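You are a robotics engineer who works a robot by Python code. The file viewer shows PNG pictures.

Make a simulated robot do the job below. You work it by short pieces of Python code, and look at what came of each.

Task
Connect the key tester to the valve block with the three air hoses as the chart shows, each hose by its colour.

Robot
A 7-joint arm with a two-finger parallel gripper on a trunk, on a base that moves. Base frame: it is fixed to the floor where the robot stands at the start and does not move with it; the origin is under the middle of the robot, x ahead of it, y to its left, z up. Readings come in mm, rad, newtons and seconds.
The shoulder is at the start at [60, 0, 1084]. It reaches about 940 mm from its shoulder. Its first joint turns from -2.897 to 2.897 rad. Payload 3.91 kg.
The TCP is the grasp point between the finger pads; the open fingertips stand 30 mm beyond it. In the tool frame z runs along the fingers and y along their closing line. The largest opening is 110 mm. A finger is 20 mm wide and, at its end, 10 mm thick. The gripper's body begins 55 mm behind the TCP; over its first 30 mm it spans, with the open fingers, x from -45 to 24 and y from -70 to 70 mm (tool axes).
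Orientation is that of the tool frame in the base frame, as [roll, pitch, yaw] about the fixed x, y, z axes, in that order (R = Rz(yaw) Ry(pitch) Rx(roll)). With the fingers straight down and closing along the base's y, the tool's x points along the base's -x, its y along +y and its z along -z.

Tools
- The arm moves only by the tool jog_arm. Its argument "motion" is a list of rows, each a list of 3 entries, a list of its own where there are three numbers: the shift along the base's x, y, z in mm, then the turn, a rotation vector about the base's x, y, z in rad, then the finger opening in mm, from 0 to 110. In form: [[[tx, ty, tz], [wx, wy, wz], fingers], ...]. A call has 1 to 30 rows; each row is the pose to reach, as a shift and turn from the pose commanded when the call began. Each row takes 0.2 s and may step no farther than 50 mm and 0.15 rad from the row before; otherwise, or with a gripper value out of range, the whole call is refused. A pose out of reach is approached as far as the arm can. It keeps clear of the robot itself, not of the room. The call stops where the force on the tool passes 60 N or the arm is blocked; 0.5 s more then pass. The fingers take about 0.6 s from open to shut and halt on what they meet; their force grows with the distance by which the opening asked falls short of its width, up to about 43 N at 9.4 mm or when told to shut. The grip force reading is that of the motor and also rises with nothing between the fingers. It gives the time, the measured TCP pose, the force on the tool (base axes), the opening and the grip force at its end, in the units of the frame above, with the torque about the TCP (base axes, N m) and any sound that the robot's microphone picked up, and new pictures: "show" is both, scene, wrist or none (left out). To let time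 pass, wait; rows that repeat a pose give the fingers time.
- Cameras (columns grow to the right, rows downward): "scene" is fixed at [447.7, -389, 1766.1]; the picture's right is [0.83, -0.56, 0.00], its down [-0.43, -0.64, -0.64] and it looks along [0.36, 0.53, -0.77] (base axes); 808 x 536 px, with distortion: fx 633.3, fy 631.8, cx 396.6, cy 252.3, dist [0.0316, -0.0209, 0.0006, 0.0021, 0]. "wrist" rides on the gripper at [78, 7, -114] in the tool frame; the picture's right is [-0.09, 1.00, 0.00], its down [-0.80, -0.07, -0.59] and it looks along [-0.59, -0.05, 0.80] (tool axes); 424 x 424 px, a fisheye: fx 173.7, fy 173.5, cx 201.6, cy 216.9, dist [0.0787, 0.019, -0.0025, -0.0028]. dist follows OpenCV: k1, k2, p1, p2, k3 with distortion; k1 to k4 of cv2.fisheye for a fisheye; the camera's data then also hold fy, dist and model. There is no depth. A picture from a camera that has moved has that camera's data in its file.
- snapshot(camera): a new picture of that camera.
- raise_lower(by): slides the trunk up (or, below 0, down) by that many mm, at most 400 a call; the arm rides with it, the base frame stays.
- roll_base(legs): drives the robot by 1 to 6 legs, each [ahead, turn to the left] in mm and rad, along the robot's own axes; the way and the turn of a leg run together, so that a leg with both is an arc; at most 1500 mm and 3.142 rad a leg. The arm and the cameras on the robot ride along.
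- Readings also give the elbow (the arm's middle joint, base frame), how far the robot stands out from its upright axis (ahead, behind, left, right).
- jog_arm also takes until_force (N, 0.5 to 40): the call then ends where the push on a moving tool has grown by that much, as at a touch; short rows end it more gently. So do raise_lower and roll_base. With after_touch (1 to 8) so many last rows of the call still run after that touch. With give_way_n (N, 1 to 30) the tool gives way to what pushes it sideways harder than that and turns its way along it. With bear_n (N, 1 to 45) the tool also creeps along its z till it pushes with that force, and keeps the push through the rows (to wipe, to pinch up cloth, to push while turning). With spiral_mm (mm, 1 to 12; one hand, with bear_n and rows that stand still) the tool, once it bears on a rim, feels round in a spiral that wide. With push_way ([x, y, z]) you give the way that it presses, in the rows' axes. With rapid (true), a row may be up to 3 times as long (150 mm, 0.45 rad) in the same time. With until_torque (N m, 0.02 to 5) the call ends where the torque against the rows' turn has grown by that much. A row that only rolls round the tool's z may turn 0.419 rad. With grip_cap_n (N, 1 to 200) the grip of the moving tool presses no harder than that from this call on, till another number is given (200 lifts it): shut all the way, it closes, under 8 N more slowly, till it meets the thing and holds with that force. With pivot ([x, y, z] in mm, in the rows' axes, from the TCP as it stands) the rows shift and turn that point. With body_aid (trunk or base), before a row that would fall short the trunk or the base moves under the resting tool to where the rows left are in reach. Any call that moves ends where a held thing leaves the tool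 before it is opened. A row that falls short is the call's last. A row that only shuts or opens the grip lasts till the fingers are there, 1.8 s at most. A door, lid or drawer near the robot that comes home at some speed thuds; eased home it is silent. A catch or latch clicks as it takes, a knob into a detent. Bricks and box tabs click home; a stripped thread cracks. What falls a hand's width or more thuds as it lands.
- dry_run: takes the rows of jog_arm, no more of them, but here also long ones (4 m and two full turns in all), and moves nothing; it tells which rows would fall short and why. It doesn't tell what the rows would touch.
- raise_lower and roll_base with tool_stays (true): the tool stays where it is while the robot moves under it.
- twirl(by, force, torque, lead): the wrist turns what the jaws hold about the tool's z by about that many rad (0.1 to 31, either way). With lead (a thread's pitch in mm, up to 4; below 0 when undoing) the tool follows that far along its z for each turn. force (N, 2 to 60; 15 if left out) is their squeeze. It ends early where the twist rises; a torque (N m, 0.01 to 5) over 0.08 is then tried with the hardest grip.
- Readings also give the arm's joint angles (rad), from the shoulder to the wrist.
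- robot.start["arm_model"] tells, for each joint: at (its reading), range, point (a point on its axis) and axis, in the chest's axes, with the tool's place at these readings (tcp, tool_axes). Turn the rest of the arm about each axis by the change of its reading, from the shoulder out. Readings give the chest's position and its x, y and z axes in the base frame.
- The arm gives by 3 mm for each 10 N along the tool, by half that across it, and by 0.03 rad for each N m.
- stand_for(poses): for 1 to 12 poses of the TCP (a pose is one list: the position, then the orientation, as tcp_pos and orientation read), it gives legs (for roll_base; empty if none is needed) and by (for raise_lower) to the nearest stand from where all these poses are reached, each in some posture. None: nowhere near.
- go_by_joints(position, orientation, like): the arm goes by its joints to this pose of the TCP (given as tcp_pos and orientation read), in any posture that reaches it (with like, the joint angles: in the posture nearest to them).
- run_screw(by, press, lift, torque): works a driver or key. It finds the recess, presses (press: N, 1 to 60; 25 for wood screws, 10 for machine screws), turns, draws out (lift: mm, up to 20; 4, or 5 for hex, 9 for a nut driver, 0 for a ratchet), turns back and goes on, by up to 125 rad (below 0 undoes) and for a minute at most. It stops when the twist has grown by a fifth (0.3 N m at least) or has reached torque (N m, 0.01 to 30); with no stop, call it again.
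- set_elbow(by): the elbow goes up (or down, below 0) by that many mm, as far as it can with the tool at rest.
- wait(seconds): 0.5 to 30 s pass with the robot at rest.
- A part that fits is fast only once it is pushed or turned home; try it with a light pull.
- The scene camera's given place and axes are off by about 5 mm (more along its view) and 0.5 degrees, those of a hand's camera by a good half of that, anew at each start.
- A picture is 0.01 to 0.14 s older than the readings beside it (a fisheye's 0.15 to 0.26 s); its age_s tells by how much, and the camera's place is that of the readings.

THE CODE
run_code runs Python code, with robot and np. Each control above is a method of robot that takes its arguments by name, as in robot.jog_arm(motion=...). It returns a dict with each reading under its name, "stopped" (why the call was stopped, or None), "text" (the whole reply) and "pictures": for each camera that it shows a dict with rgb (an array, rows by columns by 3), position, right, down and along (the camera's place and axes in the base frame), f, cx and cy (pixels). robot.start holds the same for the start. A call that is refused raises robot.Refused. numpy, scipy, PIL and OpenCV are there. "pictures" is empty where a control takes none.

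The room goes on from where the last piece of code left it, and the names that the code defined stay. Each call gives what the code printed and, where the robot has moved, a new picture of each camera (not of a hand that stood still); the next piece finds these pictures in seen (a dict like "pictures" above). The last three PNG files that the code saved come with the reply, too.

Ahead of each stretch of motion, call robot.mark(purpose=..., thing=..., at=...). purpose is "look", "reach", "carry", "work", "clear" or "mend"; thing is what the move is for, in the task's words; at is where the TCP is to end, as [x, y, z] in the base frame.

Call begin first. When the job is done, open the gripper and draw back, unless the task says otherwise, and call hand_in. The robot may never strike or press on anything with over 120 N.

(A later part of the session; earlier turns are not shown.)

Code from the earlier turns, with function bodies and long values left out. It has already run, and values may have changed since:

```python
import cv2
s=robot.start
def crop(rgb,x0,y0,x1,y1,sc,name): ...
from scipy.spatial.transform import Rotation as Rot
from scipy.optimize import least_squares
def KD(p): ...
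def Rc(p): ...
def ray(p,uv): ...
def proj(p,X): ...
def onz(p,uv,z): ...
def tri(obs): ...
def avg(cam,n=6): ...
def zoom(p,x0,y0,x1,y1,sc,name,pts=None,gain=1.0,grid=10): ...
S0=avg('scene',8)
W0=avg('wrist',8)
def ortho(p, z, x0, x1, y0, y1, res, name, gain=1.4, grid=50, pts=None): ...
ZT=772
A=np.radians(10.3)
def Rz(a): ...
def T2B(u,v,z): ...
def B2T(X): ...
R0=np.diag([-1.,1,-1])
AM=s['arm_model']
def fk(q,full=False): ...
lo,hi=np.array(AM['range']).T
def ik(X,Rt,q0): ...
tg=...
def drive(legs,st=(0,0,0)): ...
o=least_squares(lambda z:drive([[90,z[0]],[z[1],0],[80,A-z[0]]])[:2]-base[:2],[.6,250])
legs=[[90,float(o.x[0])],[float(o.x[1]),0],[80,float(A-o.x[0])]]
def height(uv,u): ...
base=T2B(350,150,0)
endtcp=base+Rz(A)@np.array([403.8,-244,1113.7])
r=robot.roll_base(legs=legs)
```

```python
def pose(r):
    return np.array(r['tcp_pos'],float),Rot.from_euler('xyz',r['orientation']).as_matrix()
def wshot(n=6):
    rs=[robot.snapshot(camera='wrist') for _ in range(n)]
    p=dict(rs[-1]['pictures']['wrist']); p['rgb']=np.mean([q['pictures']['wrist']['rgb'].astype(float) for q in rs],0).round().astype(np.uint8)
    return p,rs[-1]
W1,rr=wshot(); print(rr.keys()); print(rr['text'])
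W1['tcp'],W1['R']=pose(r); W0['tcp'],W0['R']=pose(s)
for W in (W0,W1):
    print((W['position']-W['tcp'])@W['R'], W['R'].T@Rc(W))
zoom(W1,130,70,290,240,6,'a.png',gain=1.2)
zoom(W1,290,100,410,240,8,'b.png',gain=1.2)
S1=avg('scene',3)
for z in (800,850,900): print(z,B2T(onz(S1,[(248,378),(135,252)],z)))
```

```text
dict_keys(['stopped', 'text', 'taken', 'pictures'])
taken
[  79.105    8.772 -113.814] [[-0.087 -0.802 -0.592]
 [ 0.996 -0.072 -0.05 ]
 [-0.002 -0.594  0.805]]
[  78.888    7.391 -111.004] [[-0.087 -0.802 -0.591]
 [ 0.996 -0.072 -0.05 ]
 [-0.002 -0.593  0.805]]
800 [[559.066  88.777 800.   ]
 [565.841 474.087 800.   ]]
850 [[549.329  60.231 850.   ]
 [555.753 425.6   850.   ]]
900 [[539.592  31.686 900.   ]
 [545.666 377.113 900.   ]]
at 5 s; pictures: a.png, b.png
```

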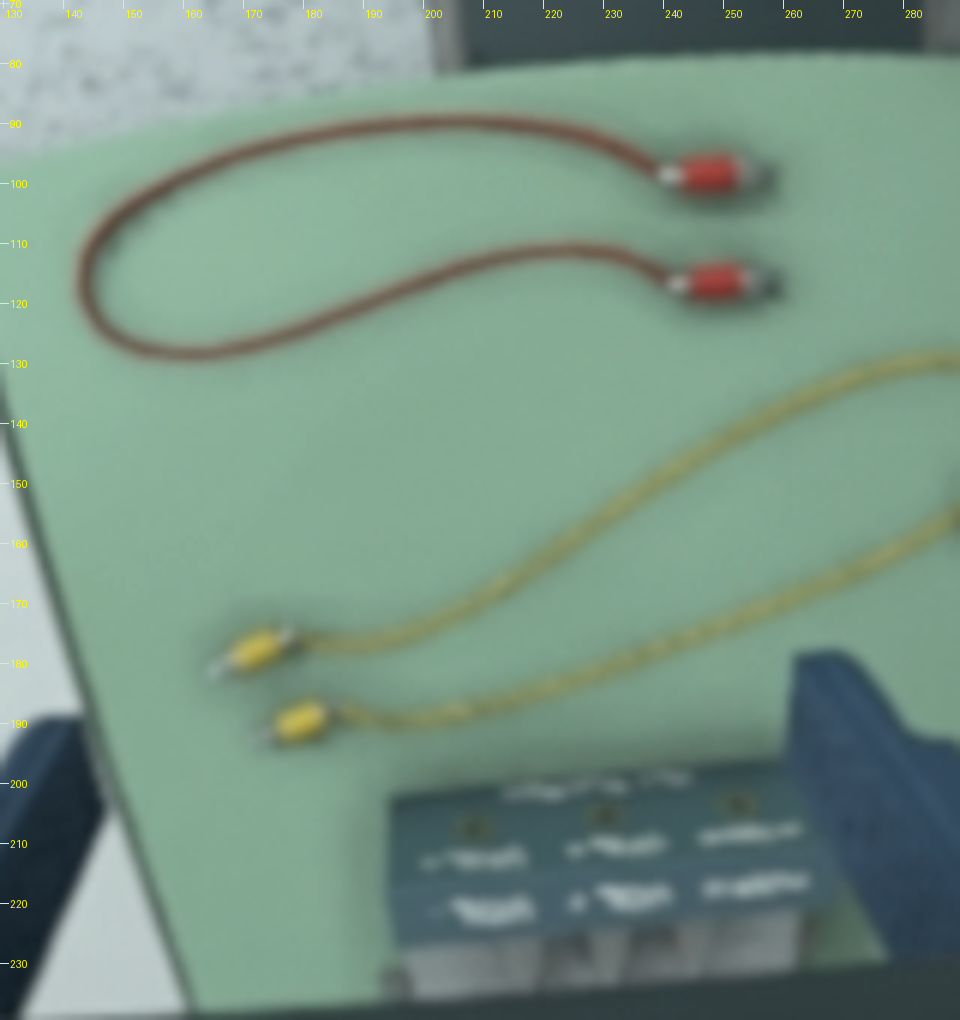

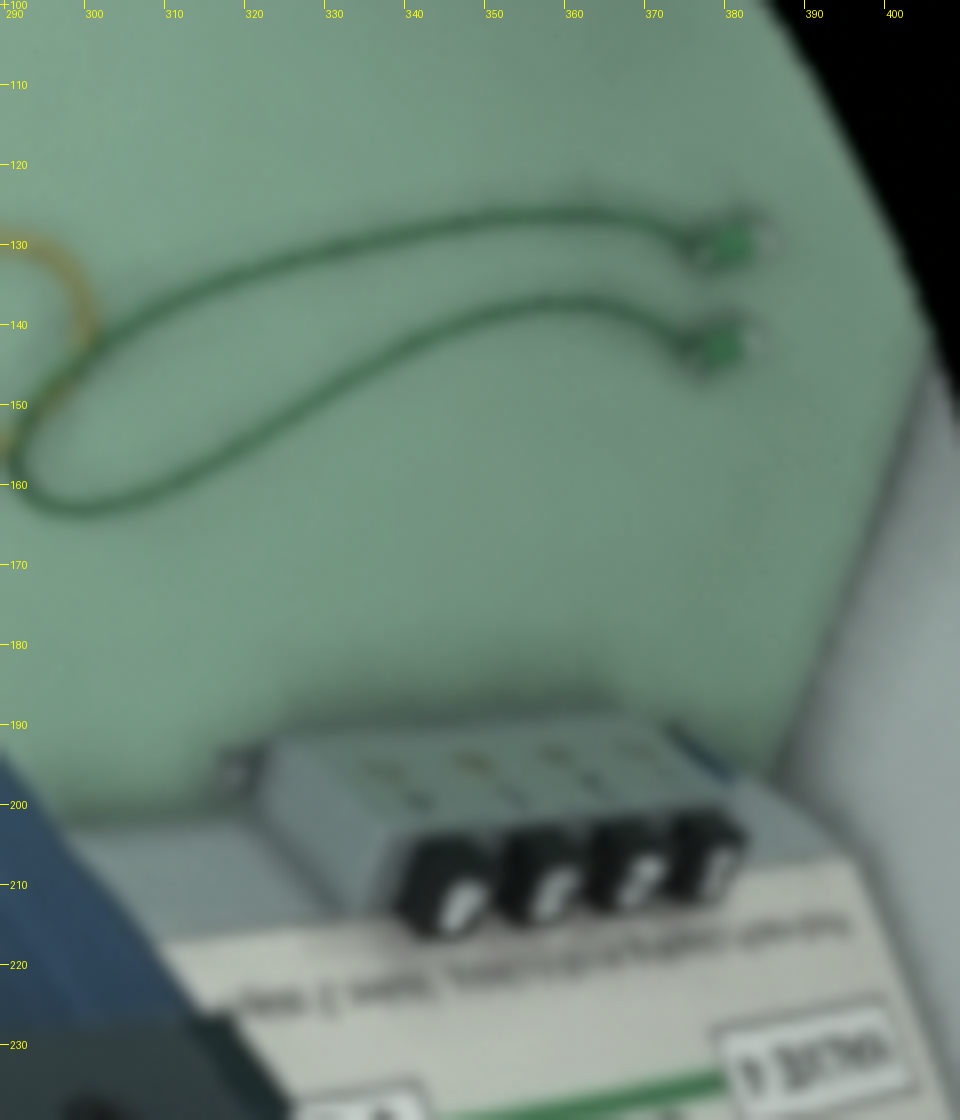

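```python
print(seen['wrist']['position'],W1['position'],robot.snapshot(camera='wrist')['pictures']['wrist']['position'])
print(r['pictures'].keys(), s['pictures']['wrist']['position'],W0['position'])
print({k:type(v) for k,v in r.items()})
print(repr(r['joint angles']),repr(r['tcp_pos']),repr(r['orientation']))
def fkb(r):
    X,Rt=fk(r['joint angles']); C=np.array(r['chest axes']).T
    return np.array(r['chest position'])+C@X, C@Rt
print(fkb(r)[0],fkb(s)[0])
obs={'Rn':[(S0,(333.7,356.6)),(W0,(318,214.8)),(W1,(248.3,98.3))],
'Rf':[(S0,(350.7,341.7)),(W0,(316.8,224)),(W1,(249,116.4))],
'Yn':[(S0,(488.2,367.2)),(W1,(172.2,177.7))],
'Yf':[(S0,(496.8,349.3)),(W1,(179.8,189.5))],
'Gn':[(S0,(224.3,212.6)),(W0,(396,205)),(W1,(380.6,130.2))],
'Gf':[(S0,(237.2,201.1)),(W0,(394.5,212)),(W1,(379.7,142.7))],
'POWER':[(S0,(435.5,261.2)),(W1,(252.4,203.2))],
'VOL+':[(S0,(459.6,279.3)),(W1,(230.4,205.2))],
'VOL-':[(S0,(484.8,298.3)),(W1,(208.4,207.3))],
'v4':[(S0,(339.3,188.7)),(W0,(364.3,251.3)),(W1,(337.6,195.9))],
'v3':[(S0,(325.1,177.9)),(W0,(372,248.3)),(W1,(348.7,194.8))],
'v2':[(S0,(311.3,167.5)),(W0,(379,245.8)),(W1,(358.8,193.8))],
'v1':[(S0,(298.1,157.3)),(W0,(385.8,243.3)),(W1,(368.4,192.9))],
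'tbl':[(S0,(499.7,323)),(W1,(194.3,202))]}
for k,o in obs.items():
    X,e=tri(o); print(k,X,B2T(X),e)
```

```text
[ 687.2   28.1 1225.8] [ 687.2   28.1 1225.8] [ 687.2   28.1 1225.8]
dict_keys(['scene']) [ 324.7 -235.  1227.5] [ 324.7 -235.  1227.5]
{'stopped': <class 'NoneType'>, 'text': <class 'str'>, 'clock': <class 'float'>, 'tcp_pos': <class 'list'>, 'orientation': <class 'list'>, 'force': <class 'list'>, 'wrist_torque': <class 'list'>, 'grip_width': <class 'float'>, 'grasp_force': <class 'float'>, 'joint angles': <class 'list'>, 'elbow': <class 'list'>, 'trunk travel left (down, up)': <class 'list'>, 'robot x, y, heading': <class 'list'>, 'stands out': <class 'list'>, 'chest position': <class 'list'>, 'chest axes': <class 'list'>, 'pictures': <class 'dict'>}
[0.614, 0.155, 0.0, 1.915, 0.0, 1.072, -0.614] [766.3, 32.8, 1114.8] [-3.141, 0.0, -2.988]
[ 766.278   33.682 1114.083] [ 405.661 -242.238 1114.779]
Rn [668.714 134.547 802.225] [681.995  12.811 802.225] [array([-1.7,  4.1]), array([0.1, 1.2]), array([1.4, 1.4])]
Rf [708.755 142.566 803.382] [722.824  13.541 803.382] [array([-1.4,  4.1]), array([0. , 1.1]), array([1.6, 1.3])]
Yn [871.653 -34.323 820.105] [ 851.469 -189.624  820.105] [array([-1.8,  1.5]), array([-0.1,  1.5])]
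Yf [907.091 -14.885 816.682] [ 889.811 -176.835  816.682] [array([-1.8,  1.9]), array([0. , 1.7])]
Gn [656.007 564.694 794.541] [746.404 438.299 794.541] [array([-1.8,  4. ]), array([0.5, 0.5]), array([0.4, 2.3])]
Gf [692.545 580.231 795.529] [785.131 447.052 795.529] [array([-1.9,  3.7]), array([0.5, 0.4]), array([0.1, 2.3])]
POWER [917.155 178.219 850.846] [934.241  11.358 850.846] [array([-1.6,  2.8]), array([0.5, 2.2])]
VOL+ [928.854 120.988 849.118] [935.519 -47.043 849.118] [array([-1.8,  2.8]), array([0.4, 2.3])]
VOL- [941.404  64.34  845.88 ] [ 937.737 -105.022  845.88 ] [array([-1.9,  2.8]), array([0.4, 2.2])]
v4 [879.636 464.102 827.393] [948.443 299.342 827.393] [array([-1.3,  2.3]), array([-0.1, -0.1]), array([0.5, 1.9])]
v3 [871.883 512.311 824.888] [949.435 348.16  824.888] [array([-1.7,  2.2]), array([-0.3, -0. ]), array([0.6, 1.9])]
v2 [863.172 556.685 825.053] [948.798 393.377 825.053] [array([-1.7,  2.4]), array([-0.3, -0.1]), array([0.7, 2. ])]
v1 [854.526 601.59  825.282] [948.321 439.105 825.282] [array([-2. ,  2.5]), array([-0.4, -0.1]), array([0.6, 2.1])]
tbl [949.031  25.862 809.758] [ 938.361 -144.244  809.758] [array([-1.8,  2.4]), array([0.2, 1.9])]
at 5 s; pictures: none, as the robot has not moved
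```

```python
zoom(S1,335,180,480,310,7,'a.png',gain=1.7,pts=proj(S1,np.array([W1['tcp']+W1['R']@np.array([x,y,30]) for x in(-10,10) for y in(-65,-55,55,65)])))
zoom(W0,70,160,340,270,4,'b.png',gain=1.5,pts=proj(W0,np.array([W0['position']+W0['R']@(np.array([x,y,30])-[78,7,-114]) for x in(-10,10) for y in(-65,-55,55,65)])))
views={'S0':S0,'W0':W0,'W1':W1}
OB={}
for k,o in obs.items():
    OB[k]={[n for n,v in views.items() if v is p][0]:uv for p,uv in o}
def mod(p,dt,dr):
    q=dict(p); M=Rot.from_rotvec(dr).as_matrix()@Rc(p)
    q['position']=p['position']+dt; q['right'],q['down'],q['along']=M.T; return q
PIV=np.array([328,211,0.])
def cams(x,names):
    sc,od,mt=x[:6],x[6:9],x[9:15]; out={}
    def odo(p):
        q=mod(p,np.zeros(3),[0,0,od[2]]); q['position']=Rz(od[2])@(p['position']-PIV)+PIV+[od[0],od[1],0]; return q
    j=15
    for n in names:
        p=views[n]
        if n=='S0': out[n]=odo(mod(p,sc[:3],sc[3:]))
        else:
            q=mod(p,p['R']@mt[:3]+x[j:j+3],p['R']@mt[3:]+x[j+3:j+6]); j+=6
            out[n]=odo(q) if n=='W0' else q
    return out
LIE=['Rn','Rf','Yn','Yf','Gn','Gf']; VP=['v1','v2','v3','v4']; TP=['POWER','VOL+','VOL-']
def ba(verbose=True):
    names=list(views); nw=len(names)-1; nc=15+6*nw; keys=list(OB)
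    X0=np.array([tri([(views[n],uv) for n,uv in OB[k].items()])[0] for k in keys])
    sig=np.r_[[5,5,7],[.008]*3,[20,20,.03],[2.5]*3,[.005]*3,np.tile([.8,.8,.8,.0007,.0007,.0007],nw)]
    idx={n:[i for i,k in enumerate(keys) if n in OB[k]] for n in names}
    def f(z,detail=False):
        x=z[:nc]*sig; P=z[nc:].reshape(-1,3); C=cams(x,names); res=[z[:nc]]; det={}
        for n in names:
            if not idx[n]: continue
            e=proj(C[n],P[idx[n]])-np.array([OB[keys[i]][n][:2] for i in idx[n]])
            det[n]={keys[i]:ee.round(1).tolist() for i,ee in zip(idx[n],e)}
            res.append(e.ravel()/(0.5 if n=='W0' else 0.35))
        D=dict(zip(keys,P))
        zz=np.array([D[k][2] for k in LIE]); res.append((zz-zz.mean())/.5)
        for grp in (VP,TP):
            G=np.array([D[k] for k in grp]); res.append((G[:,2]-G[:,2].mean())/.2); res.append(np.diff(G,2,axis=0).ravel()/.2)
        for e in EXTRA: res.append(np.atleast_1d(e(D,C,x)))
        if detail: return x,D,C,det
        return np.concatenate(res)
    o=least_squares(f,np.r_[np.zeros(nc),X0.ravel()],x_scale='jac',loss='soft_l1',f_scale=2.0)
    x,D,C,det=f(o.x,True); cov=np.linalg.inv(o.jac.T@o.jac); sd=np.sqrt(np.diag(cov))
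    if verbose:
        print('cost',o.cost,'scene',x[:6],'odo',x[6:9],'mount',x[9:12],x[12:15]*1000,'sd',sd[9:12]*2.5)
        for i,k in enumerate(keys): print(k,D[k].round(1),B2T(D[k]).round(1),'sd',sd[nc+3*i:nc+3*i+3].round(1),{n:det[n][k] for n in det if k in det[n] and max(map(abs,det[n][k]))>.5})
    return x,D,C
EXTRA=[]
x,D,C=ba()
```

```text
cost 7.133524367213566 scene [-0.249 -0.431 -0.446 -0.004  0.005  0.003] odo [-0.658 -3.539 -0.001] mount [-0.071  0.104 -0.057] [-2.678 -1.64   1.292] sd [2.4   2.368 2.478]
Rn [666.8 131.8 801.6] [679.6  10.5 801.6] sd [3.2 3.4 7.1] {}
Rf [706.8 140.3 801.7] [720.5  11.6 801.7] sd [3.2 3.5 7.1] {}
Yn [875.3 -35.  801.8] [ 854.9 -190.9  801.8] sd [4.1 3.  7.1] {}
Yf [910.1 -15.7 801.7] [ 892.6 -178.1  801.7] sd [4.5 3.  7.1] {}
Gn [652.1 553.7 801.7] [740.6 428.2 801.7] sd [4.1 8.6 7.1] {'W0': [0.7, 0.1]}
Gf [688.3 569.5 801.8] [779.  437.2 801.8] sd [4.1 8.8 7.1] {}
POWER [922.2 183.4 833.4] [940.1  15.6 833.4] sd [4.6 4.1 6.9] {}
VOL+ [933.3 124.1 833.4] [940.4 -44.7 833.4] sd [4.7 3.6 6.9] {}
VOL- [944.4  64.9 833.4] [ 940.8 -105.   833.4] sd [4.8 3.2 6.9] {}
v4 [869.6 448.1 837.8] [935.7 285.4 837.8] sd [4.4 7.8 7.6] {}
v3 [861.3 492.1 837.8] [935.4 330.2 837.8] sd [4.4 8.5 7.6] {}
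v2 [852.9 536.1 837.8] [935.  374.9 837.8] sd [4.4 9.1 7.6] {}
v1 [844.5 580.  837.8] [934.6 419.7 837.8] sd [4.5 9.8 7.6] {}
tbl [952.5  26.  795.5] [ 941.8 -144.8  795.5] sd [5.  3.2 7.5] {}
at 5 s; pictures: a.png, b.png
```

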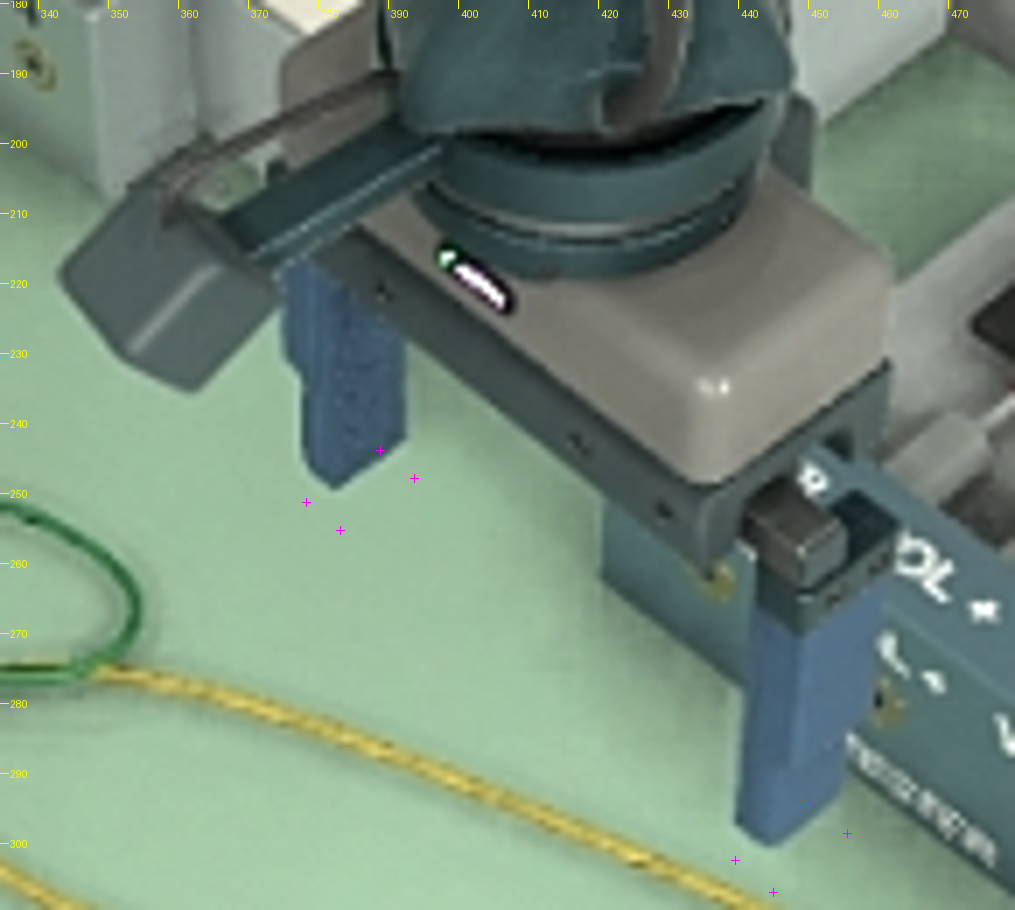

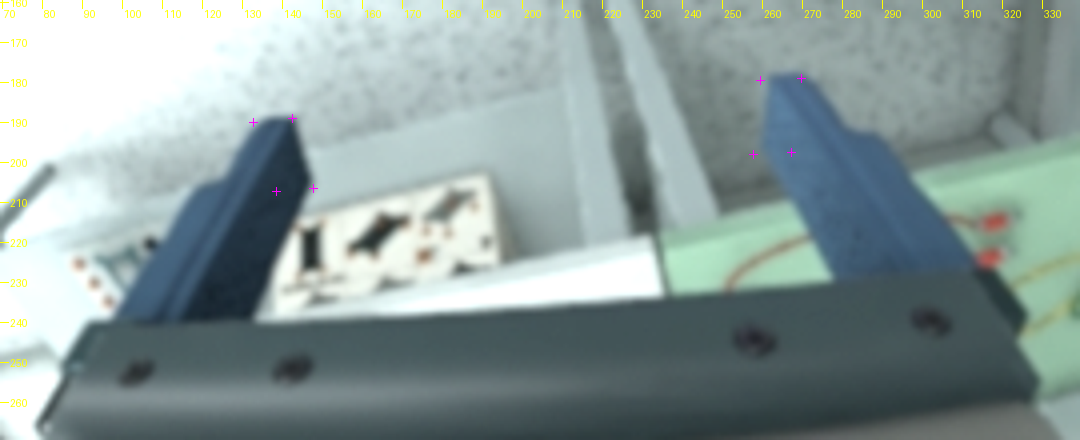

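```python
CM=np.array([78,7,-114.])
def fixpose(W,r):
    X,Rt=pose(r); Xc=W['position']-Rt@CM
    W['tcp']=(X+Xc)/2; W['R']=Rt; W['position']=W['tcp']+Rt@CM
fixpose(W0,s); fixpose(W1,r)
TCP1=(2*W1['tcp']+fkb(r)[0])/3
ftS=[((10,55,30),(382.2,249.5)),((-10,55,30),(392.5,242.2)),((10,-65,30),(444.7,300.5)),((10,-55,30),(439.5,297))]
ftW=[((10,-55,30),(143.5,188.5)),((-10,-55,30),(147.7,205.3)),((10,55,30),(261.3,178.2)),((-10,55,30),(260,196.8))]
RM=W0['R'].T@Rc(W0)
def toolcam(x):
    q=dict(W0); q['position']=CM+x[9:12]; q['right'],q['down'],q['along']=(Rot.from_rotvec(x[12:15]).as_matrix()@RM).T; return q
EXTRA=[lambda D,C,x:(proj(C['S0'],np.array([TCP1+W1['R']@np.array(a) for a,b in ftS]))-np.array([b for a,b in ftS])).ravel()/1.3,
       lambda D,C,x:(proj(toolcam(x),np.array([a for a,b in ftW],float))-np.array([b for a,b in ftW])).ravel()/0.7,
       lambda D,C,x:np.r_[x[6:8]/3,x[8]/.003]]
x,D,C=ba()
for e in EXTRA: print(e(D,C,x))
robot.mark(purpose='reach',thing='yellow hose',at=[766,33,995])
r=robot.raise_lower(by=-120); print(r['text'])
```

```text
cost 10.06722900258438 scene [-0.564 -2.595 -1.817 -0.004  0.004  0.001] odo [ 0.614 -0.433 -0.   ] mount [-1.325 -1.479  1.152] [-2.546 -2.305  2.882] sd [0.787 0.656 0.932]
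Rn [669.  130.  803.1] [681.5   8.3 803.1] sd [1.4 1.5 3.1] {}
Rf [709.  138.4 803.2] [722.3   9.4 803.2] sd [1.4 1.5 3.1] {}
Yn [876.7 -36.6 803.3] [ 856.  -192.8  803.3] sd [2.  1.3 3.1] {}
Yf [911.4 -17.4 803.2] [ 893.6 -180.1  803.2] sd [2.2 1.4 3.1] {}
Gn [655.2 550.3 803.2] [743.  424.3 803.2] sd [2.3 4.  3.1] {'W0': [0.7, 0.1]}
Gf [691.3 566.  803.3] [781.3 433.3 803.3] sd [2.3 4.1 3.1] {'W0': [0.6, -0.1]}
POWER [923.6 180.9 835. ] [941.1  12.9 835. ] sd [2.5 2.1 3.7] {}
VOL+ [934.6 121.9 835. ] [941.4 -47.2 835. ] sd [2.5 1.7 3.7] {}
VOL- [945.6  62.8 835. ] [ 941.6 -107.3  835. ] sd [2.6 1.5 3.7] {}
v4 [872.  445.3 838.9] [937.5 282.2 838.9] sd [2.5 4.2 4.2] {}
v3 [863.7 489.1 838.9] [937.2 326.8 838.9] sd [2.5 4.4 4.2] {}
v2 [855.4 532.9 838.8] [936.9 371.4 838.8] sd [2.5 4.8 4.2] {}
v1 [847.1 576.7 838.8] [936.6 415.9 838.8] sd [2.6 5.1 4.2] {}
tbl [953.7  24.  797.2] [ 942.6 -146.9  797.2] sd [2.8 1.6 4.2] {}
[ 0.325  0.096  0.488 -0.011 -0.316  0.496 -0.518 -0.322]
[-0.579 -0.636  0.988  0.673  0.111 -0.089 -0.654  0.215]
[ 0.205 -0.144 -0.12 ]
clock: 7.4
tcp_pos: [765.9, 33.7, 994.5]
orientation: [-3.141, 0.0, -2.988]
force: [0.7, -0.1, 0.0]
wrist_torque: [0.0, 0.03, 0.01]
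grip_width: 109.8
grasp_force: 0.0
joint angles: [0.607, 0.155, -0.009, 1.913, 0.002, 1.073, -0.616]
elbow: [475.4, 182.2, 1334.8]
trunk travel left (down, up): [-409.0, 201.0]
robot x, y, heading: [328.3, 211.4, 0.153]
stands out: [461.0, 250.0, 258.0, 313.0]
chest position: [328.4, 212.2, 964.2]
chest axes: [[0.9883, 0.1527, 0.0], [-0.1527, 0.9883, 0.0], [0.0, 0.0, 1.0]]
at 7 s; pictures: scene, wrist
```

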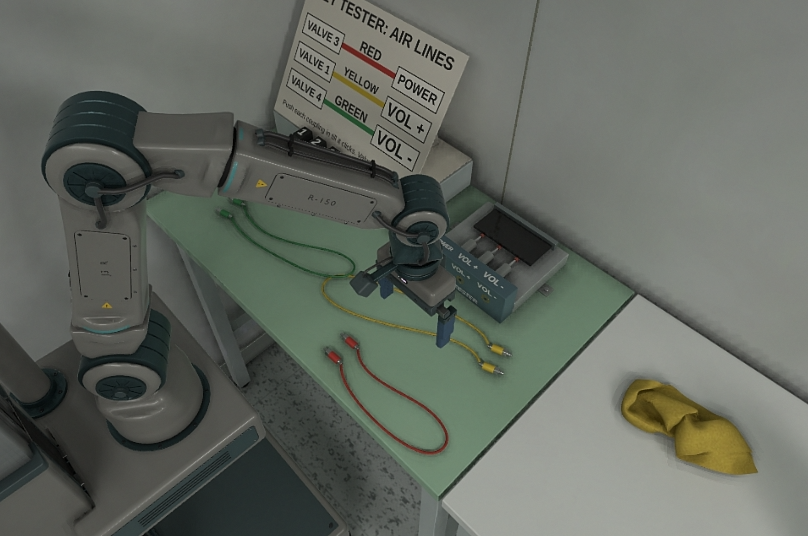

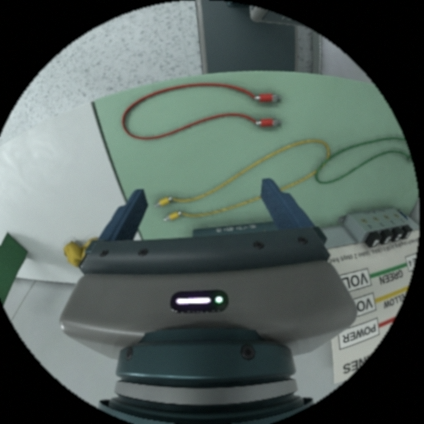

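```python
CHEST=[np.array(r['chest position'])]
def addview(n,r,k=6):
    W,_=wshot(k); X,Rt=pose(r); CHEST.append(np.array(r['chest position']))
    Rt=Rot.from_matrix(np.array([Rt,Rc(W)@RM.T])).mean().as_matrix()
    Xf=fkb(r)[0]; Xc=W['position']-Rt@CM
    W['tcp']=(X+Xc+Xf)/3; W['R']=Rt; W['position']=W['tcp']+Rt@CM; W['raw']=(X,Xc,Xf)
    print('tcp',X,Xc.round(1),Xf.round(1)); views[n]=W; return W
def cal(W):
    return mod(W,W['R']@x[9:12],W['R']@x[12:15])
W2=addview('W2',r)
P=np.array([D[k] for k in D])
zoom(W2,145,80,295,240,6,'a.png',pts=proj(cal(W2),P),gain=1.2)
zoom(W2,330,130,424,255,8,'b.png',pts=proj(cal(W2),P),gain=1.2)
print(dict(zip(D,proj(cal(W2),P).round(1).tolist())))
```

```text
tcp [765.9  33.7 994.5] [765.3  33.5 994.9] [765.3  33.5 995.2]
{'Rn': [265.5, 97.3], 'Rf': [266.1, 122.0], 'Yn': [164.7, 200.4], 'Yf': [174.4, 214.4], 'Gn': [414.5, 142.4], 'Gf': [411.7, 156.8], 'POWER': [265.0, 232.0], 'VOL+': [238.0, 234.9], 'VOL-': [210.3, 237.7], 'v4': [363.3, 219.5], 'v3': [375.1, 217.7], 'v2': [385.8, 215.9], 'v1': [395.6, 214.4], 'tbl': [192.8, 228.3]}
at 7 s; pictures: a.png, b.png
```

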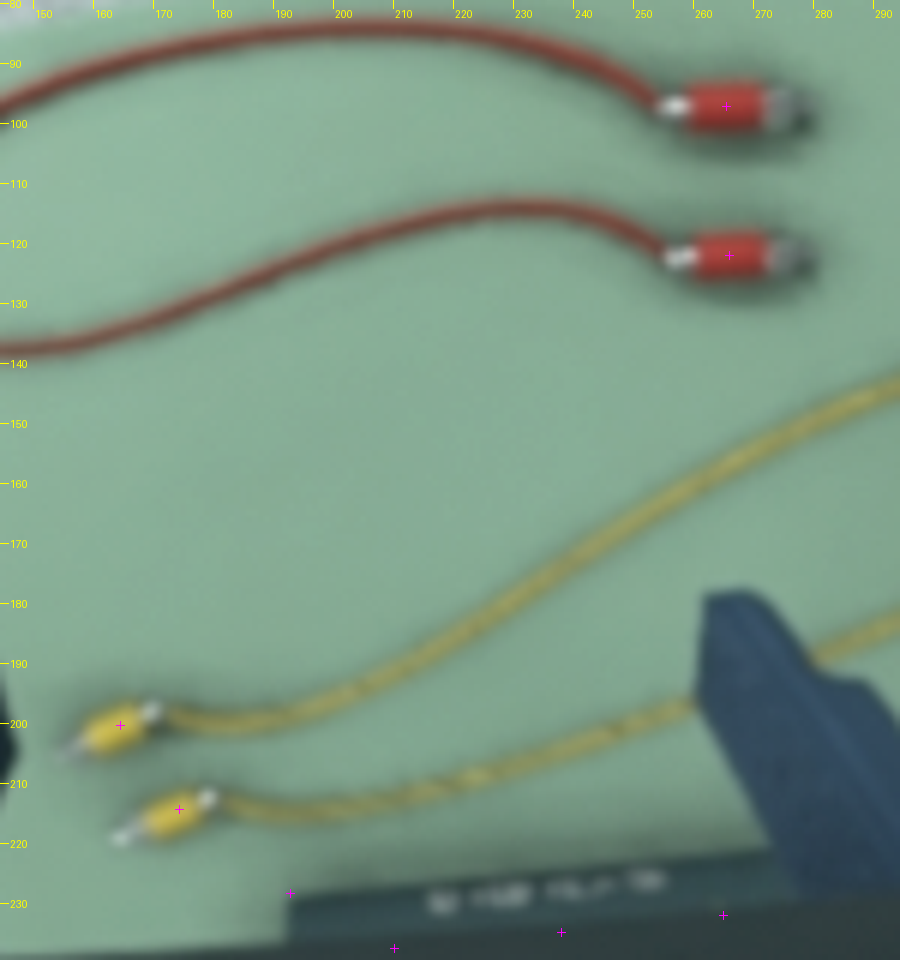

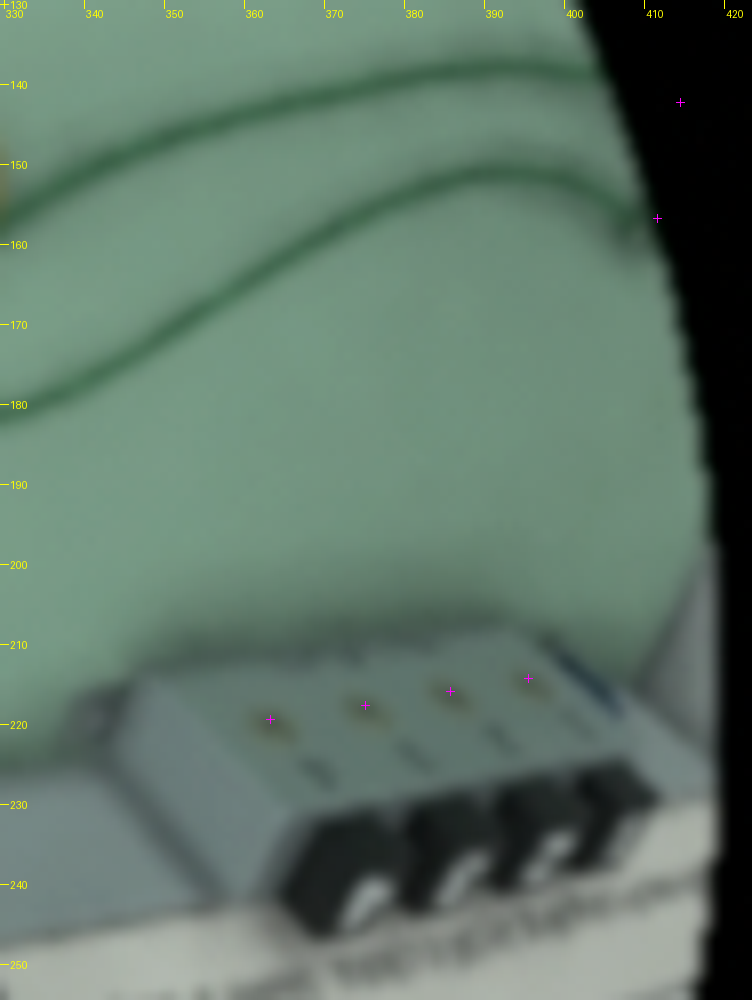

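```python
def colmap(rgb,c):
    f=rgb.astype(float); R_,G_,B_=f[...,0],f[...,1],f[...,2]
    if c=='R': return R_-G_
    if c=='Y': return (R_+G_)/2-B_+0.5*(R_-G_)
    return G_-R_
def sleeve(p,uv,c,rad,thr=.5):
    m=colmap(p['rgb'],c); sc=4
    x0=int(uv[0]-rad);y0=int(uv[1]-rad);n=int(2*rad+2)
    w=cv2.resize(m[y0:y0+n,x0:x0+n].astype(np.float32),None,fx=sc,fy=sc,interpolation=cv2.INTER_CUBIC)
    yy,xx=np.mgrid[:w.shape[0],:w.shape[1]]; U=x0+(xx+.5)/sc-.5; V=y0+(yy+.5)/sc-.5
    near=np.hypot(U-uv[0],V-uv[1])<rad*.4
    pk=np.percentile(w[near],90); bg=np.median(w)
    b=(w>bg+thr*(pk-bg)).astype(np.uint8); _,lab=cv2.connectedComponents(b)
    l=np.bincount(lab[near&(b>0)]).argmax(); b=lab==l
    return np.array([U[b].mean(),V[b].mean()]),np.c_[U[b],V[b]]
for k,uv in (('Rn',(265.5,97.3)),('Rf',(266,122)),('Yn',(164,200.7)),('Yf',(173.5,215))):
    OB[k]['W2']=tuple(sleeve(W2,uv,k[0],11)[0])
    for n in ('S0','W1'):
        c,_=sleeve(views[n],OB[k][n],k[0],11 if n=='S0' else 9); print(k,n,OB[k][n],c); OB[k][n]=tuple(c)
for k,uv in dict(v4=(363.4,220.2),v3=(375.2,218.2),v2=(385.9,216.4),v1=(395.8,214.9),tbl=(192.2,229)).items(): OB[k]['W2']=uv
x,D,C=ba()
def axis_of(p,uv,c,rad,z):
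    _,px=sleeve(p,uv,c,rad); Q=onz(p,px,z)[:,:2]; m=Q.mean(0); w,v=np.linalg.eigh(np.cov((Q-m).T))
    return m,np.degrees(np.arctan2(v[1,1],v[0,1])),np.sqrt(12*w)
for k in('Yf','Yn','Rf','Rn'):
    for n in('S0','W2'): print(k,n,axis_of(C[n],OB[k][n],k[0],11,D[k][2]))
print(onz(C['S0'],[(487.5,345.3),(511.5,354.8),(478.8,362.6),(503.5,373.2)],D['Yf'][2]))
print(onz(C['W2'],[(179.2,212.6),(164.5,219.0)],D['Yf'][2]))
```

```text
Rn S0 (333.7, 356.6) [333.446 356.584]
Rn W1 (248.3, 98.3) [247.789  98.369]
Rf S0 (350.7, 341.7) [350.465 341.838]
Rf W1 (249, 116.4) [248.889 116.373]
Yn S0 (488.2, 367.2) [488.013 367.037]
Yn W1 (172.2, 177.7) [172.432 177.764]
Yf S0 (496.8, 349.3) [496.731 348.938]
Yf W1 (179.8, 189.5) [179.668 189.722]
cost 13.18188749705972 scene [-0.825 -2.625 -4.458 -0.003  0.005  0.001] odo [ 2.297  0.308 -0.   ] mount [-1.239 -1.635  1.104] [-3.659 -2.399  2.986] sd [0.752 0.628 0.924]
Rn [668.8 128.7 806.9] [681.1   7.  806.9] sd [1.2 1.2 2.6] {}
Rf [708.4 137.2 807. ] [721.5   8.4 807. ] sd [1.1 1.3 2.6] {}
Yn [875.2 -36.6 807.1] [ 854.5 -192.5  807.1] sd [1.7 1.1 2.6] {}
Yf [910.1 -17.7 807.1] [ 892.3 -180.1  807.1] sd [1.9 1.1 2.6] {}
Gn [655.3 546.8 807. ] [742.5 420.8 807. ] sd [2.1 3.7 2.6] {'W0': [0.7, 0.1]}
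Gf [691.2 562.3 807.1] [780.6 429.7 807.1] sd [2.1 3.8 2.6] {'W0': [0.6, -0.1]}
POWER [923.  180.3 836.8] [940.3  12.3 836.8] sd [2.3 2.  3.4] {}
VOL+ [933.9 121.4 836.8] [940.5 -47.5 836.8] sd [2.3 1.6 3.4] {}
VOL- [944.8  62.5 836.8] [ 940.7 -107.4  836.8] sd [2.4 1.4 3.4] {}
v4 [871.1 442.6 841.9] [936.2 279.7 841.9] sd [2.1 3.4 3.2] {}
v3 [862.9 486.2 841.9] [935.9 324.1 841.9] sd [2.2 3.6 3.2] {}
v2 [854.6 529.9 841.9] [935.6 368.5 841.9] sd [2.2 3.9 3.2] {}
v1 [846.4 573.5 841.9] [935.3 412.9 841.9] sd [2.3 4.2 3.2] {}
tbl [952.1  23.4 800.4] [ 941.  -147.2  800.4] sd [2.4 1.2 3.2] {}
Yf S0 (array([909.941, -17.514]), np.float64(114.03173733464995), array([13.222, 19.038]))
Yf W2 (array([910.262, -18.139]), np.float64(128.52300846120383), array([13.214, 19.31 ]))
Yn S0 (array([874.916, -36.429]), np.float64(118.85024319676158), array([12.948, 18.848]))
Yn W2 (array([875.348, -37.17 ]), np.float64(127.15217461829097), array([12.662, 19.286]))
Rf S0 (array([708.085, 136.957]), np.float64(96.42060465302414), array([12.239, 21.159]))
Rf W2 (array([708.258, 137.647]), np.float64(101.60166986661925), array([11.454, 20.011]))
Rn S0 (array([668.54 , 128.389]), np.float64(98.36805849348815), array([11.998, 21.038]))
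Rn W2 (array([668.777, 128.995]), np.float64(102.41128244846513), array([11.392, 19.942]))
[[901.399  -2.956 807.084]
 [923.385 -40.625 807.084]
 [867.407 -21.059 807.084]
 [888.97  -60.037 807.084]]
[[902.416  -5.647 807.084]
 [921.519 -38.451 807.084]]
at 7 s; pictures: none, as the robot has not moved
```

```python
from scipy.interpolate import PchipInterpolator
def Ry_(deg): return Rz(np.radians(deg))@R0
def est(r):
    X,Rt=pose(r); L=[X,fkb(r)[0]]
    if 'wrist' in r.get('pictures',{}): L.append(r['pictures']['wrist']['position']-Rt@CM)
    return np.mean(L,0),Rt
def plan(X0,Rs,g0,wps,step=38,astep=.12,nmin=2):
    # wps: (position, rotation, opening); smooth path with eased ends
    Y=[np.r_[0,0,0,0,0,0,g0]]+[np.r_[np.array(p)-X0,Rot.from_matrix(Rt@Rs.T).as_rotvec(),g] for p,Rt,g in wps]
    Y=np.array(Y); d=np.diff(Y,axis=0)
    L=np.maximum(np.maximum(np.linalg.norm(d[:,:3],axis=1)/step,np.linalg.norm(d[:,3:6],axis=1)/astep),.3)
    t=np.r_[0,np.cumsum(L)]; f=PchipInterpolator(t,Y)
    for n in range(max(nmin,int(np.ceil(t[-1]))),31):
        a=np.arange(n+1)/n; a=a-0.35*np.sin(2*np.pi*a)/(2*np.pi)
        Z=f(a*t[-1]); dd=np.diff(Z,axis=0)
        if np.linalg.norm(dd[:,:3],axis=1).max()<min(48,step*1.27) and np.linalg.norm(dd[:,3:6],axis=1).max()<.146: break
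    else: raise ValueError('too long')
    return [[z[:3].round(2).tolist(),z[3:6].round(5).tolist(),float(round(z[6],1))] for z in Z[1:]]
def brief(r):
    print({k:r[k] for k in r if k in('stopped','clock','tcp_pos','orientation','force','wrist_torque','grip_width','grasp_force','joint angles')})
    known=('text','pictures','stopped','clock','tcp_pos','orientation','force','wrist_torque','grip_width','grasp_force','joint angles','elbow','trunk travel left (down, up)','robot x, y, heading','stands out','chest position','chest axes')
    ex={k:r[k] for k in r if k not in known}
    if ex: print(ex)
    print([l for l in r['text'].split('\n') if l.split(':')[0] not in known])
cur=dict(X=W2['tcp'].copy(),R=W2['R'].copy(),g=110.)
def go(wps,step=38,astep=.12,nmin=2,hold=0,**kw):
    global r
    rows=plan(cur['X'],cur['R'],cur['g'],wps,step,astep,nmin); rows+= [rows[-1]]*hold
    r=robot.jog_arm(motion=rows,**kw); brief(r)
    if r['stopped'] or 'until_force' in kw and np.linalg.norm(est(r)[0]-wps[-1][0])>3:
        cur['X'],cur['R']=est(r); cur['g']=wps[-1][2]
    else: cur['X'],cur['R'],cur['g']=np.array(wps[-1][0],float),wps[-1][1],wps[-1][2]
    print(len(rows),'rows; cmd',cur['X'].round(1),'est',est(r)[0].round(1))
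    return r
tgt=np.array([910,-17.7,866])
robot.mark(purpose='reach',thing='yellow hose, first coupling',at=[910,-18,832])
r=go([([880,-8,925],Ry_(-45),45),(tgt,Ry_(-59.8),32)])
W3=addview('W3',r)
zoom(W3,130,110,290,250,6,'a.png',pts=proj(cal(W3),np.array([D[k] for k in D])),gain=1.2)
```

```text
{'stopped': None, 'clock': 10.2, 'tcp_pos': [911.5, -17.2, 865.5], 'orientation': [-3.139, 0.001, 2.097], 'force': [-0.4, 1.3, 0.7], 'wrist_torque': [-0.03, -0.01, -0.03], 'grip_width': 32.0, 'grasp_force': 0.1, 'joint angles': [0.449, 0.675, -0.199, 1.508, 0.147, 0.974, 0.51]}
{"joints allow a turn about the tool's z of": [2.967, -4.189]}
["joints allow a turn about the tool's z of: [2.967, -4.189]"]
12 rows; cmd [910.  -17.7 866. ] est [910.6 -17.2 866.3]
tcp [911.5 -17.2 865.5] [909.3 -16.7 864.6] [909.7 -17.3 867.1]
at 10 s; pictures: scene, wrist, a.png
```

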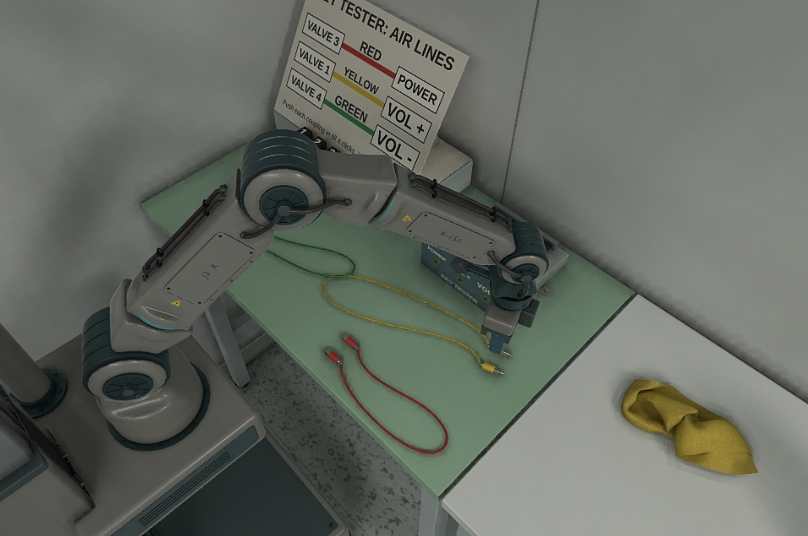

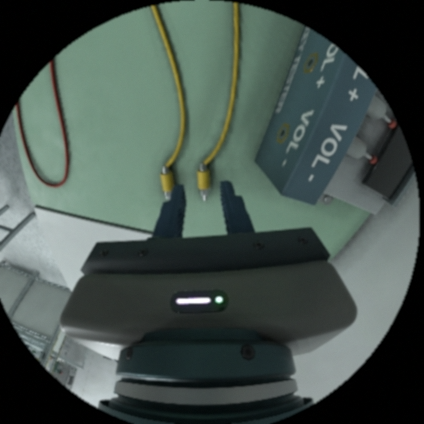

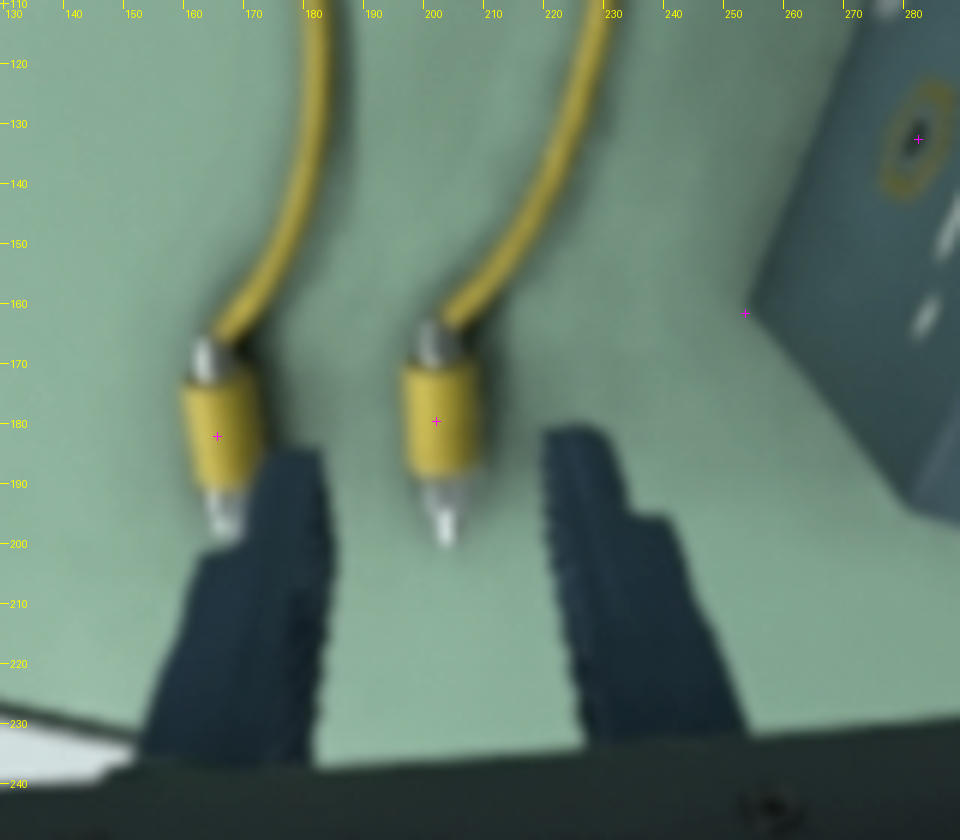

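```python
zoom(W3,265,45,335,150,9,'a.png',pts=proj(cal(W3),np.array([D[k] for k in D])),gain=1.8)
zoom(W3,180,155,228,208,16,'b.png',gain=1.3,grid=5)
def darkc(p,uv,rad=3.5):
    g=p['rgb'].astype(np.float32).sum(2); uv=np.array(uv,float)
    for _ in range(4):
        o=np.arange(-rad,rad+.01,.25); U,V=np.meshgrid(uv[0]+o,uv[1]+o)
        w=cv2.remap(g,U.astype(np.float32),V.astype(np.float32),cv2.INTER_CUBIC); m=np.hypot(U-uv[0],V-uv[1])<=rad
        t=(np.percentile(w[m],70)+w[m].min())/2; ww=np.clip(t-w,0,None)*m
        uv=np.array([(U*ww).sum(),(V*ww).sum()])/ww.sum()
    return uv
for k in('VOL-','VOL+'):
    pr=proj(cal(W3),D[k]); print(k,pr,darkc(W3,pr,5))
for k in TP+VP: print(k,OB[k]['S0'],darkc(S0,OB[k]['S0'],2.5))
print(sleeve(W3,(203,179),'Y',16,.4)[0])
```

```text
VOL- [282.515 132.688] [282.185 132.573]
VOL+ [310.278  62.348] [309.844  62.207]
POWER (435.5, 261.2) [435.562 261.316]
VOL+ (459.6, 279.3) [459.62  279.408]
VOL- (484.8, 298.3) [484.767 298.517]
v1 (298.1, 157.3) [298.122 157.492]
v2 (311.3, 167.5) [311.313 167.74 ]
v3 (325.1, 177.9) [325.192 178.   ]
v4 (339.3, 188.7) [339.258 188.757]
[202.706 179.511]
at 10 s; pictures: a.png, b.png
```

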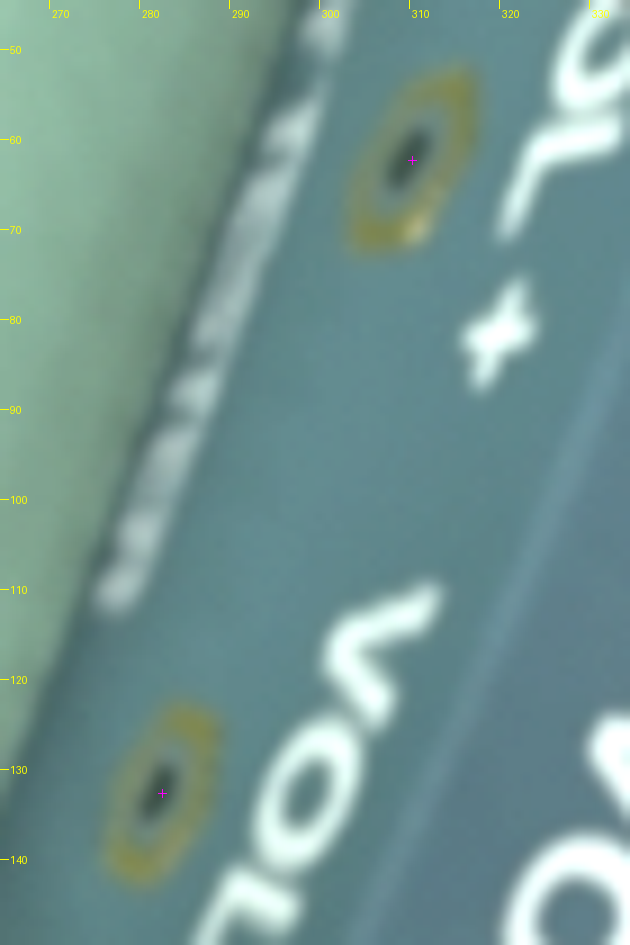

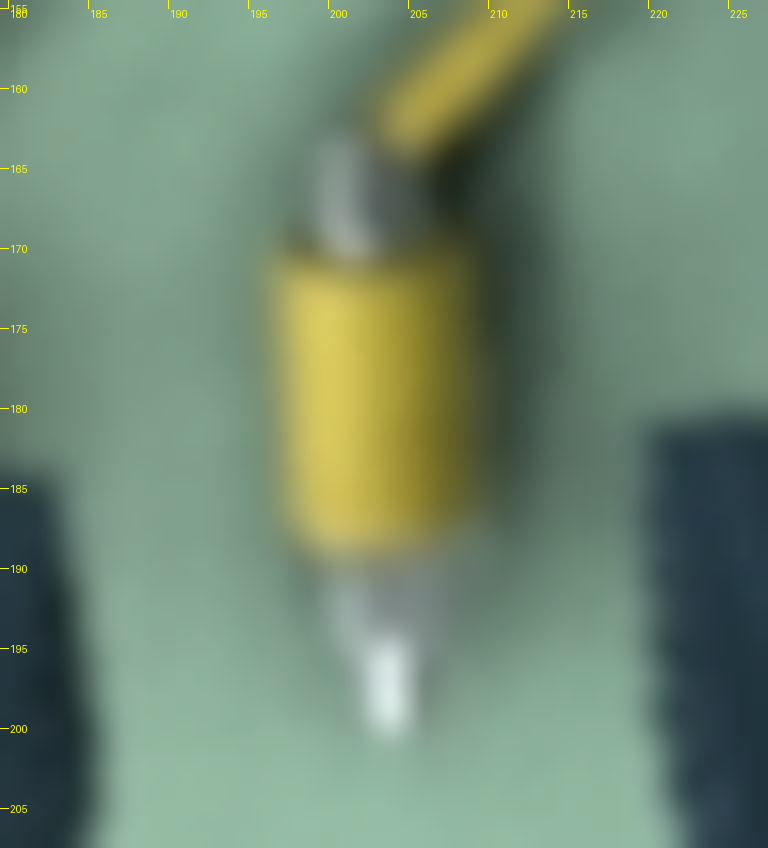

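```python
for k in TP+VP: OB[k]['S0']=tuple(darkc(S0,OB[k]['S0'],2.5))
for k in('VOL-','VOL+'): OB[k]['W3']=tuple(darkc(W3,proj(cal(W3),D[k]),5))
for k in TP: 
    c=darkc(W1,OB[k]['W1'],3); print(k,OB[k]['W1'],c)
OB['Yf']['W3']=(203.0,179.3); OB['tbl']['W3']=(254,160)
ftW+= [((10,-16,30),(183.0,183.8)),((10,16,30),(219.8,180.5))]
x,D,C=ba()
print(EXTRA[1](D,C,x))
Q=onz(C['W3'],[(202.2,163),(202.5,170.5),(203.4,188.5),(203.6,194.5),(203.9,200.5),(196.8,179.5),(209.4,179)],D['Yf'][2])
print((Q-W3['tcp'])@W3['R'])
```

```text
POWER (252.4, 203.2) [252.411 203.477]
VOL+ (230.4, 205.2) [230.589 205.48 ]
VOL- (208.4, 207.3) [208.503 207.683]
cost 16.088138086749282 scene [-0.672 -3.315 -3.142 -0.003  0.005  0.001] odo [ 1.763 -0.089 -0.   ] mount [-1.611 -1.697  1.323] [-4.201 -1.327  2.719] sd [0.625 0.527 0.813]
Rn [668.7 129.3 805.5] [681.    7.6 805.5] sd [0.9 1.  1.7] {}
Rf [708.3 137.9 805.5] [721.6   9.  805.5] sd [0.9 1.  1.7] {}
Yn [875.6 -36.5 805.7] [ 855.  -192.5  805.7] sd [1.  0.8 1.7] {}
Yf [910.9 -17.5 805.6] [ 893.1 -180.1  805.6] sd [0.9 0.8 1.6] {}
Gn [655.1 548.7 805.5] [742.7 422.8 805.5] sd [2.  3.  1.7] {'W0': [0.7, 0.1]}
Gf [691.1 564.3 805.6] [780.9 431.7 805.6] sd [2.  3.  1.7] {'W0': [0.6, -0.1]}
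POWER [923.1 180.5 836. ] [940.5  12.6 836. ] sd [1.3 1.3 1.9] {}
VOL+ [934.  121.4 836. ] [940.7 -47.6 836. ] sd [1.2 1.  1.9] {}
VOL- [945.   62.3 836. ] [ 940.9 -107.7  836. ] sd [1.2 0.8 1.9] {}
v4 [871.3 443.6 841. ] [936.5 280.6 841. ] sd [1.9 3.  2.7] {}
v3 [863.  487.2 841. ] [936.2 325.  841. ] sd [1.9 3.2 2.7] {}
v2 [854.7 530.8 841. ] [935.8 369.5 841. ] sd [2.  3.4 2.7] {}
v1 [846.4 574.5 841. ] [935.5 413.9 841. ] sd [2.1 3.7 2.7] {}
tbl [952.9  24.2 797.9] [ 941.9 -146.5  797.9] sd [1.2 0.8 2. ] {}
[-0.82  -0.609  0.765  0.766  0.156 -0.187 -0.61   0.169  1.026 -0.132 -0.961  0.292]
[[ 17.54    1.521  60.097]
 [  9.236   1.103  60.101]
 [-12.13    0.238  60.111]
 [-19.776  -0.181  60.115]
 [-27.748  -0.499  60.119]
 [ -0.564  -5.932  60.131]
 [ -1.189   7.659  60.079]]
at 10 s; pictures: none, as the robot has not moved
```

```python
robot.mark(purpose='reach',thing='yellow hose, first coupling',at=[911,-18,830])
g=cur['X']+cur['R']@np.array([-0.7,0.7,0]); g[2]=830.2
r=go([(g,Ry_(-61),32)],step=15,until_force=5)
if not r['stopped']:
    r=robot.jog_arm(motion=[[[0,0,0],[0,0,0],0]],show='wrist'); brief(r); cur['g']=0
    W4=addview('W4',r); zoom(W4,165,150,240,245,10,'a.png',gain=1.4,grid=5)
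```

```text
{'stopped': None, 'clock': 12.0, 'tcp_pos': [912.2, -17.2, 830.3], 'orientation': [-3.139, 0.001, 2.083], 'force': [0.9, -0.1, 0.2], 'wrist_torque': [0.0, 0.0, 0.02], 'grip_width': 32.0, 'grasp_force': 0.1, 'joint angles': [0.45, 0.73, -0.194, 1.525, 0.162, 0.902, 0.515]}
{"joints allow a turn about the tool's z of": [2.967, -4.363]}
["joints allow a turn about the tool's z of: [2.967, -4.363]"]
3 rows; cmd [911.  -18.  830.2] est [912.3 -17.1 830.2]
{'stopped': None, 'clock': 12.6, 'tcp_pos': [912.3, -17.2, 830.1], 'orientation': [-3.14, 0.003, 2.072], 'force': [0.1, 0.9, 0.4], 'wrist_torque': [-0.03, -0.01, 0.02], 'grip_width': 11.8, 'grasp_force': 43.7, 'joint angles': [0.449, 0.73, -0.197, 1.525, 0.164, 0.902, 0.524]}
{'mean force': [-0.24, 0.21, -0.07], "joints allow a turn about the tool's z of": [2.967, -4.363]}
['mean force: [-0.24, 0.21, -0.07]', "joints allow a turn about the tool's z of: [2.967, -4.363]"]
tcp [912.3 -17.2 830.1] [910.7 -16.2 828.3] [912.1 -17.7 830.3]
at 13 s; pictures: scene, wrist, a.png
```

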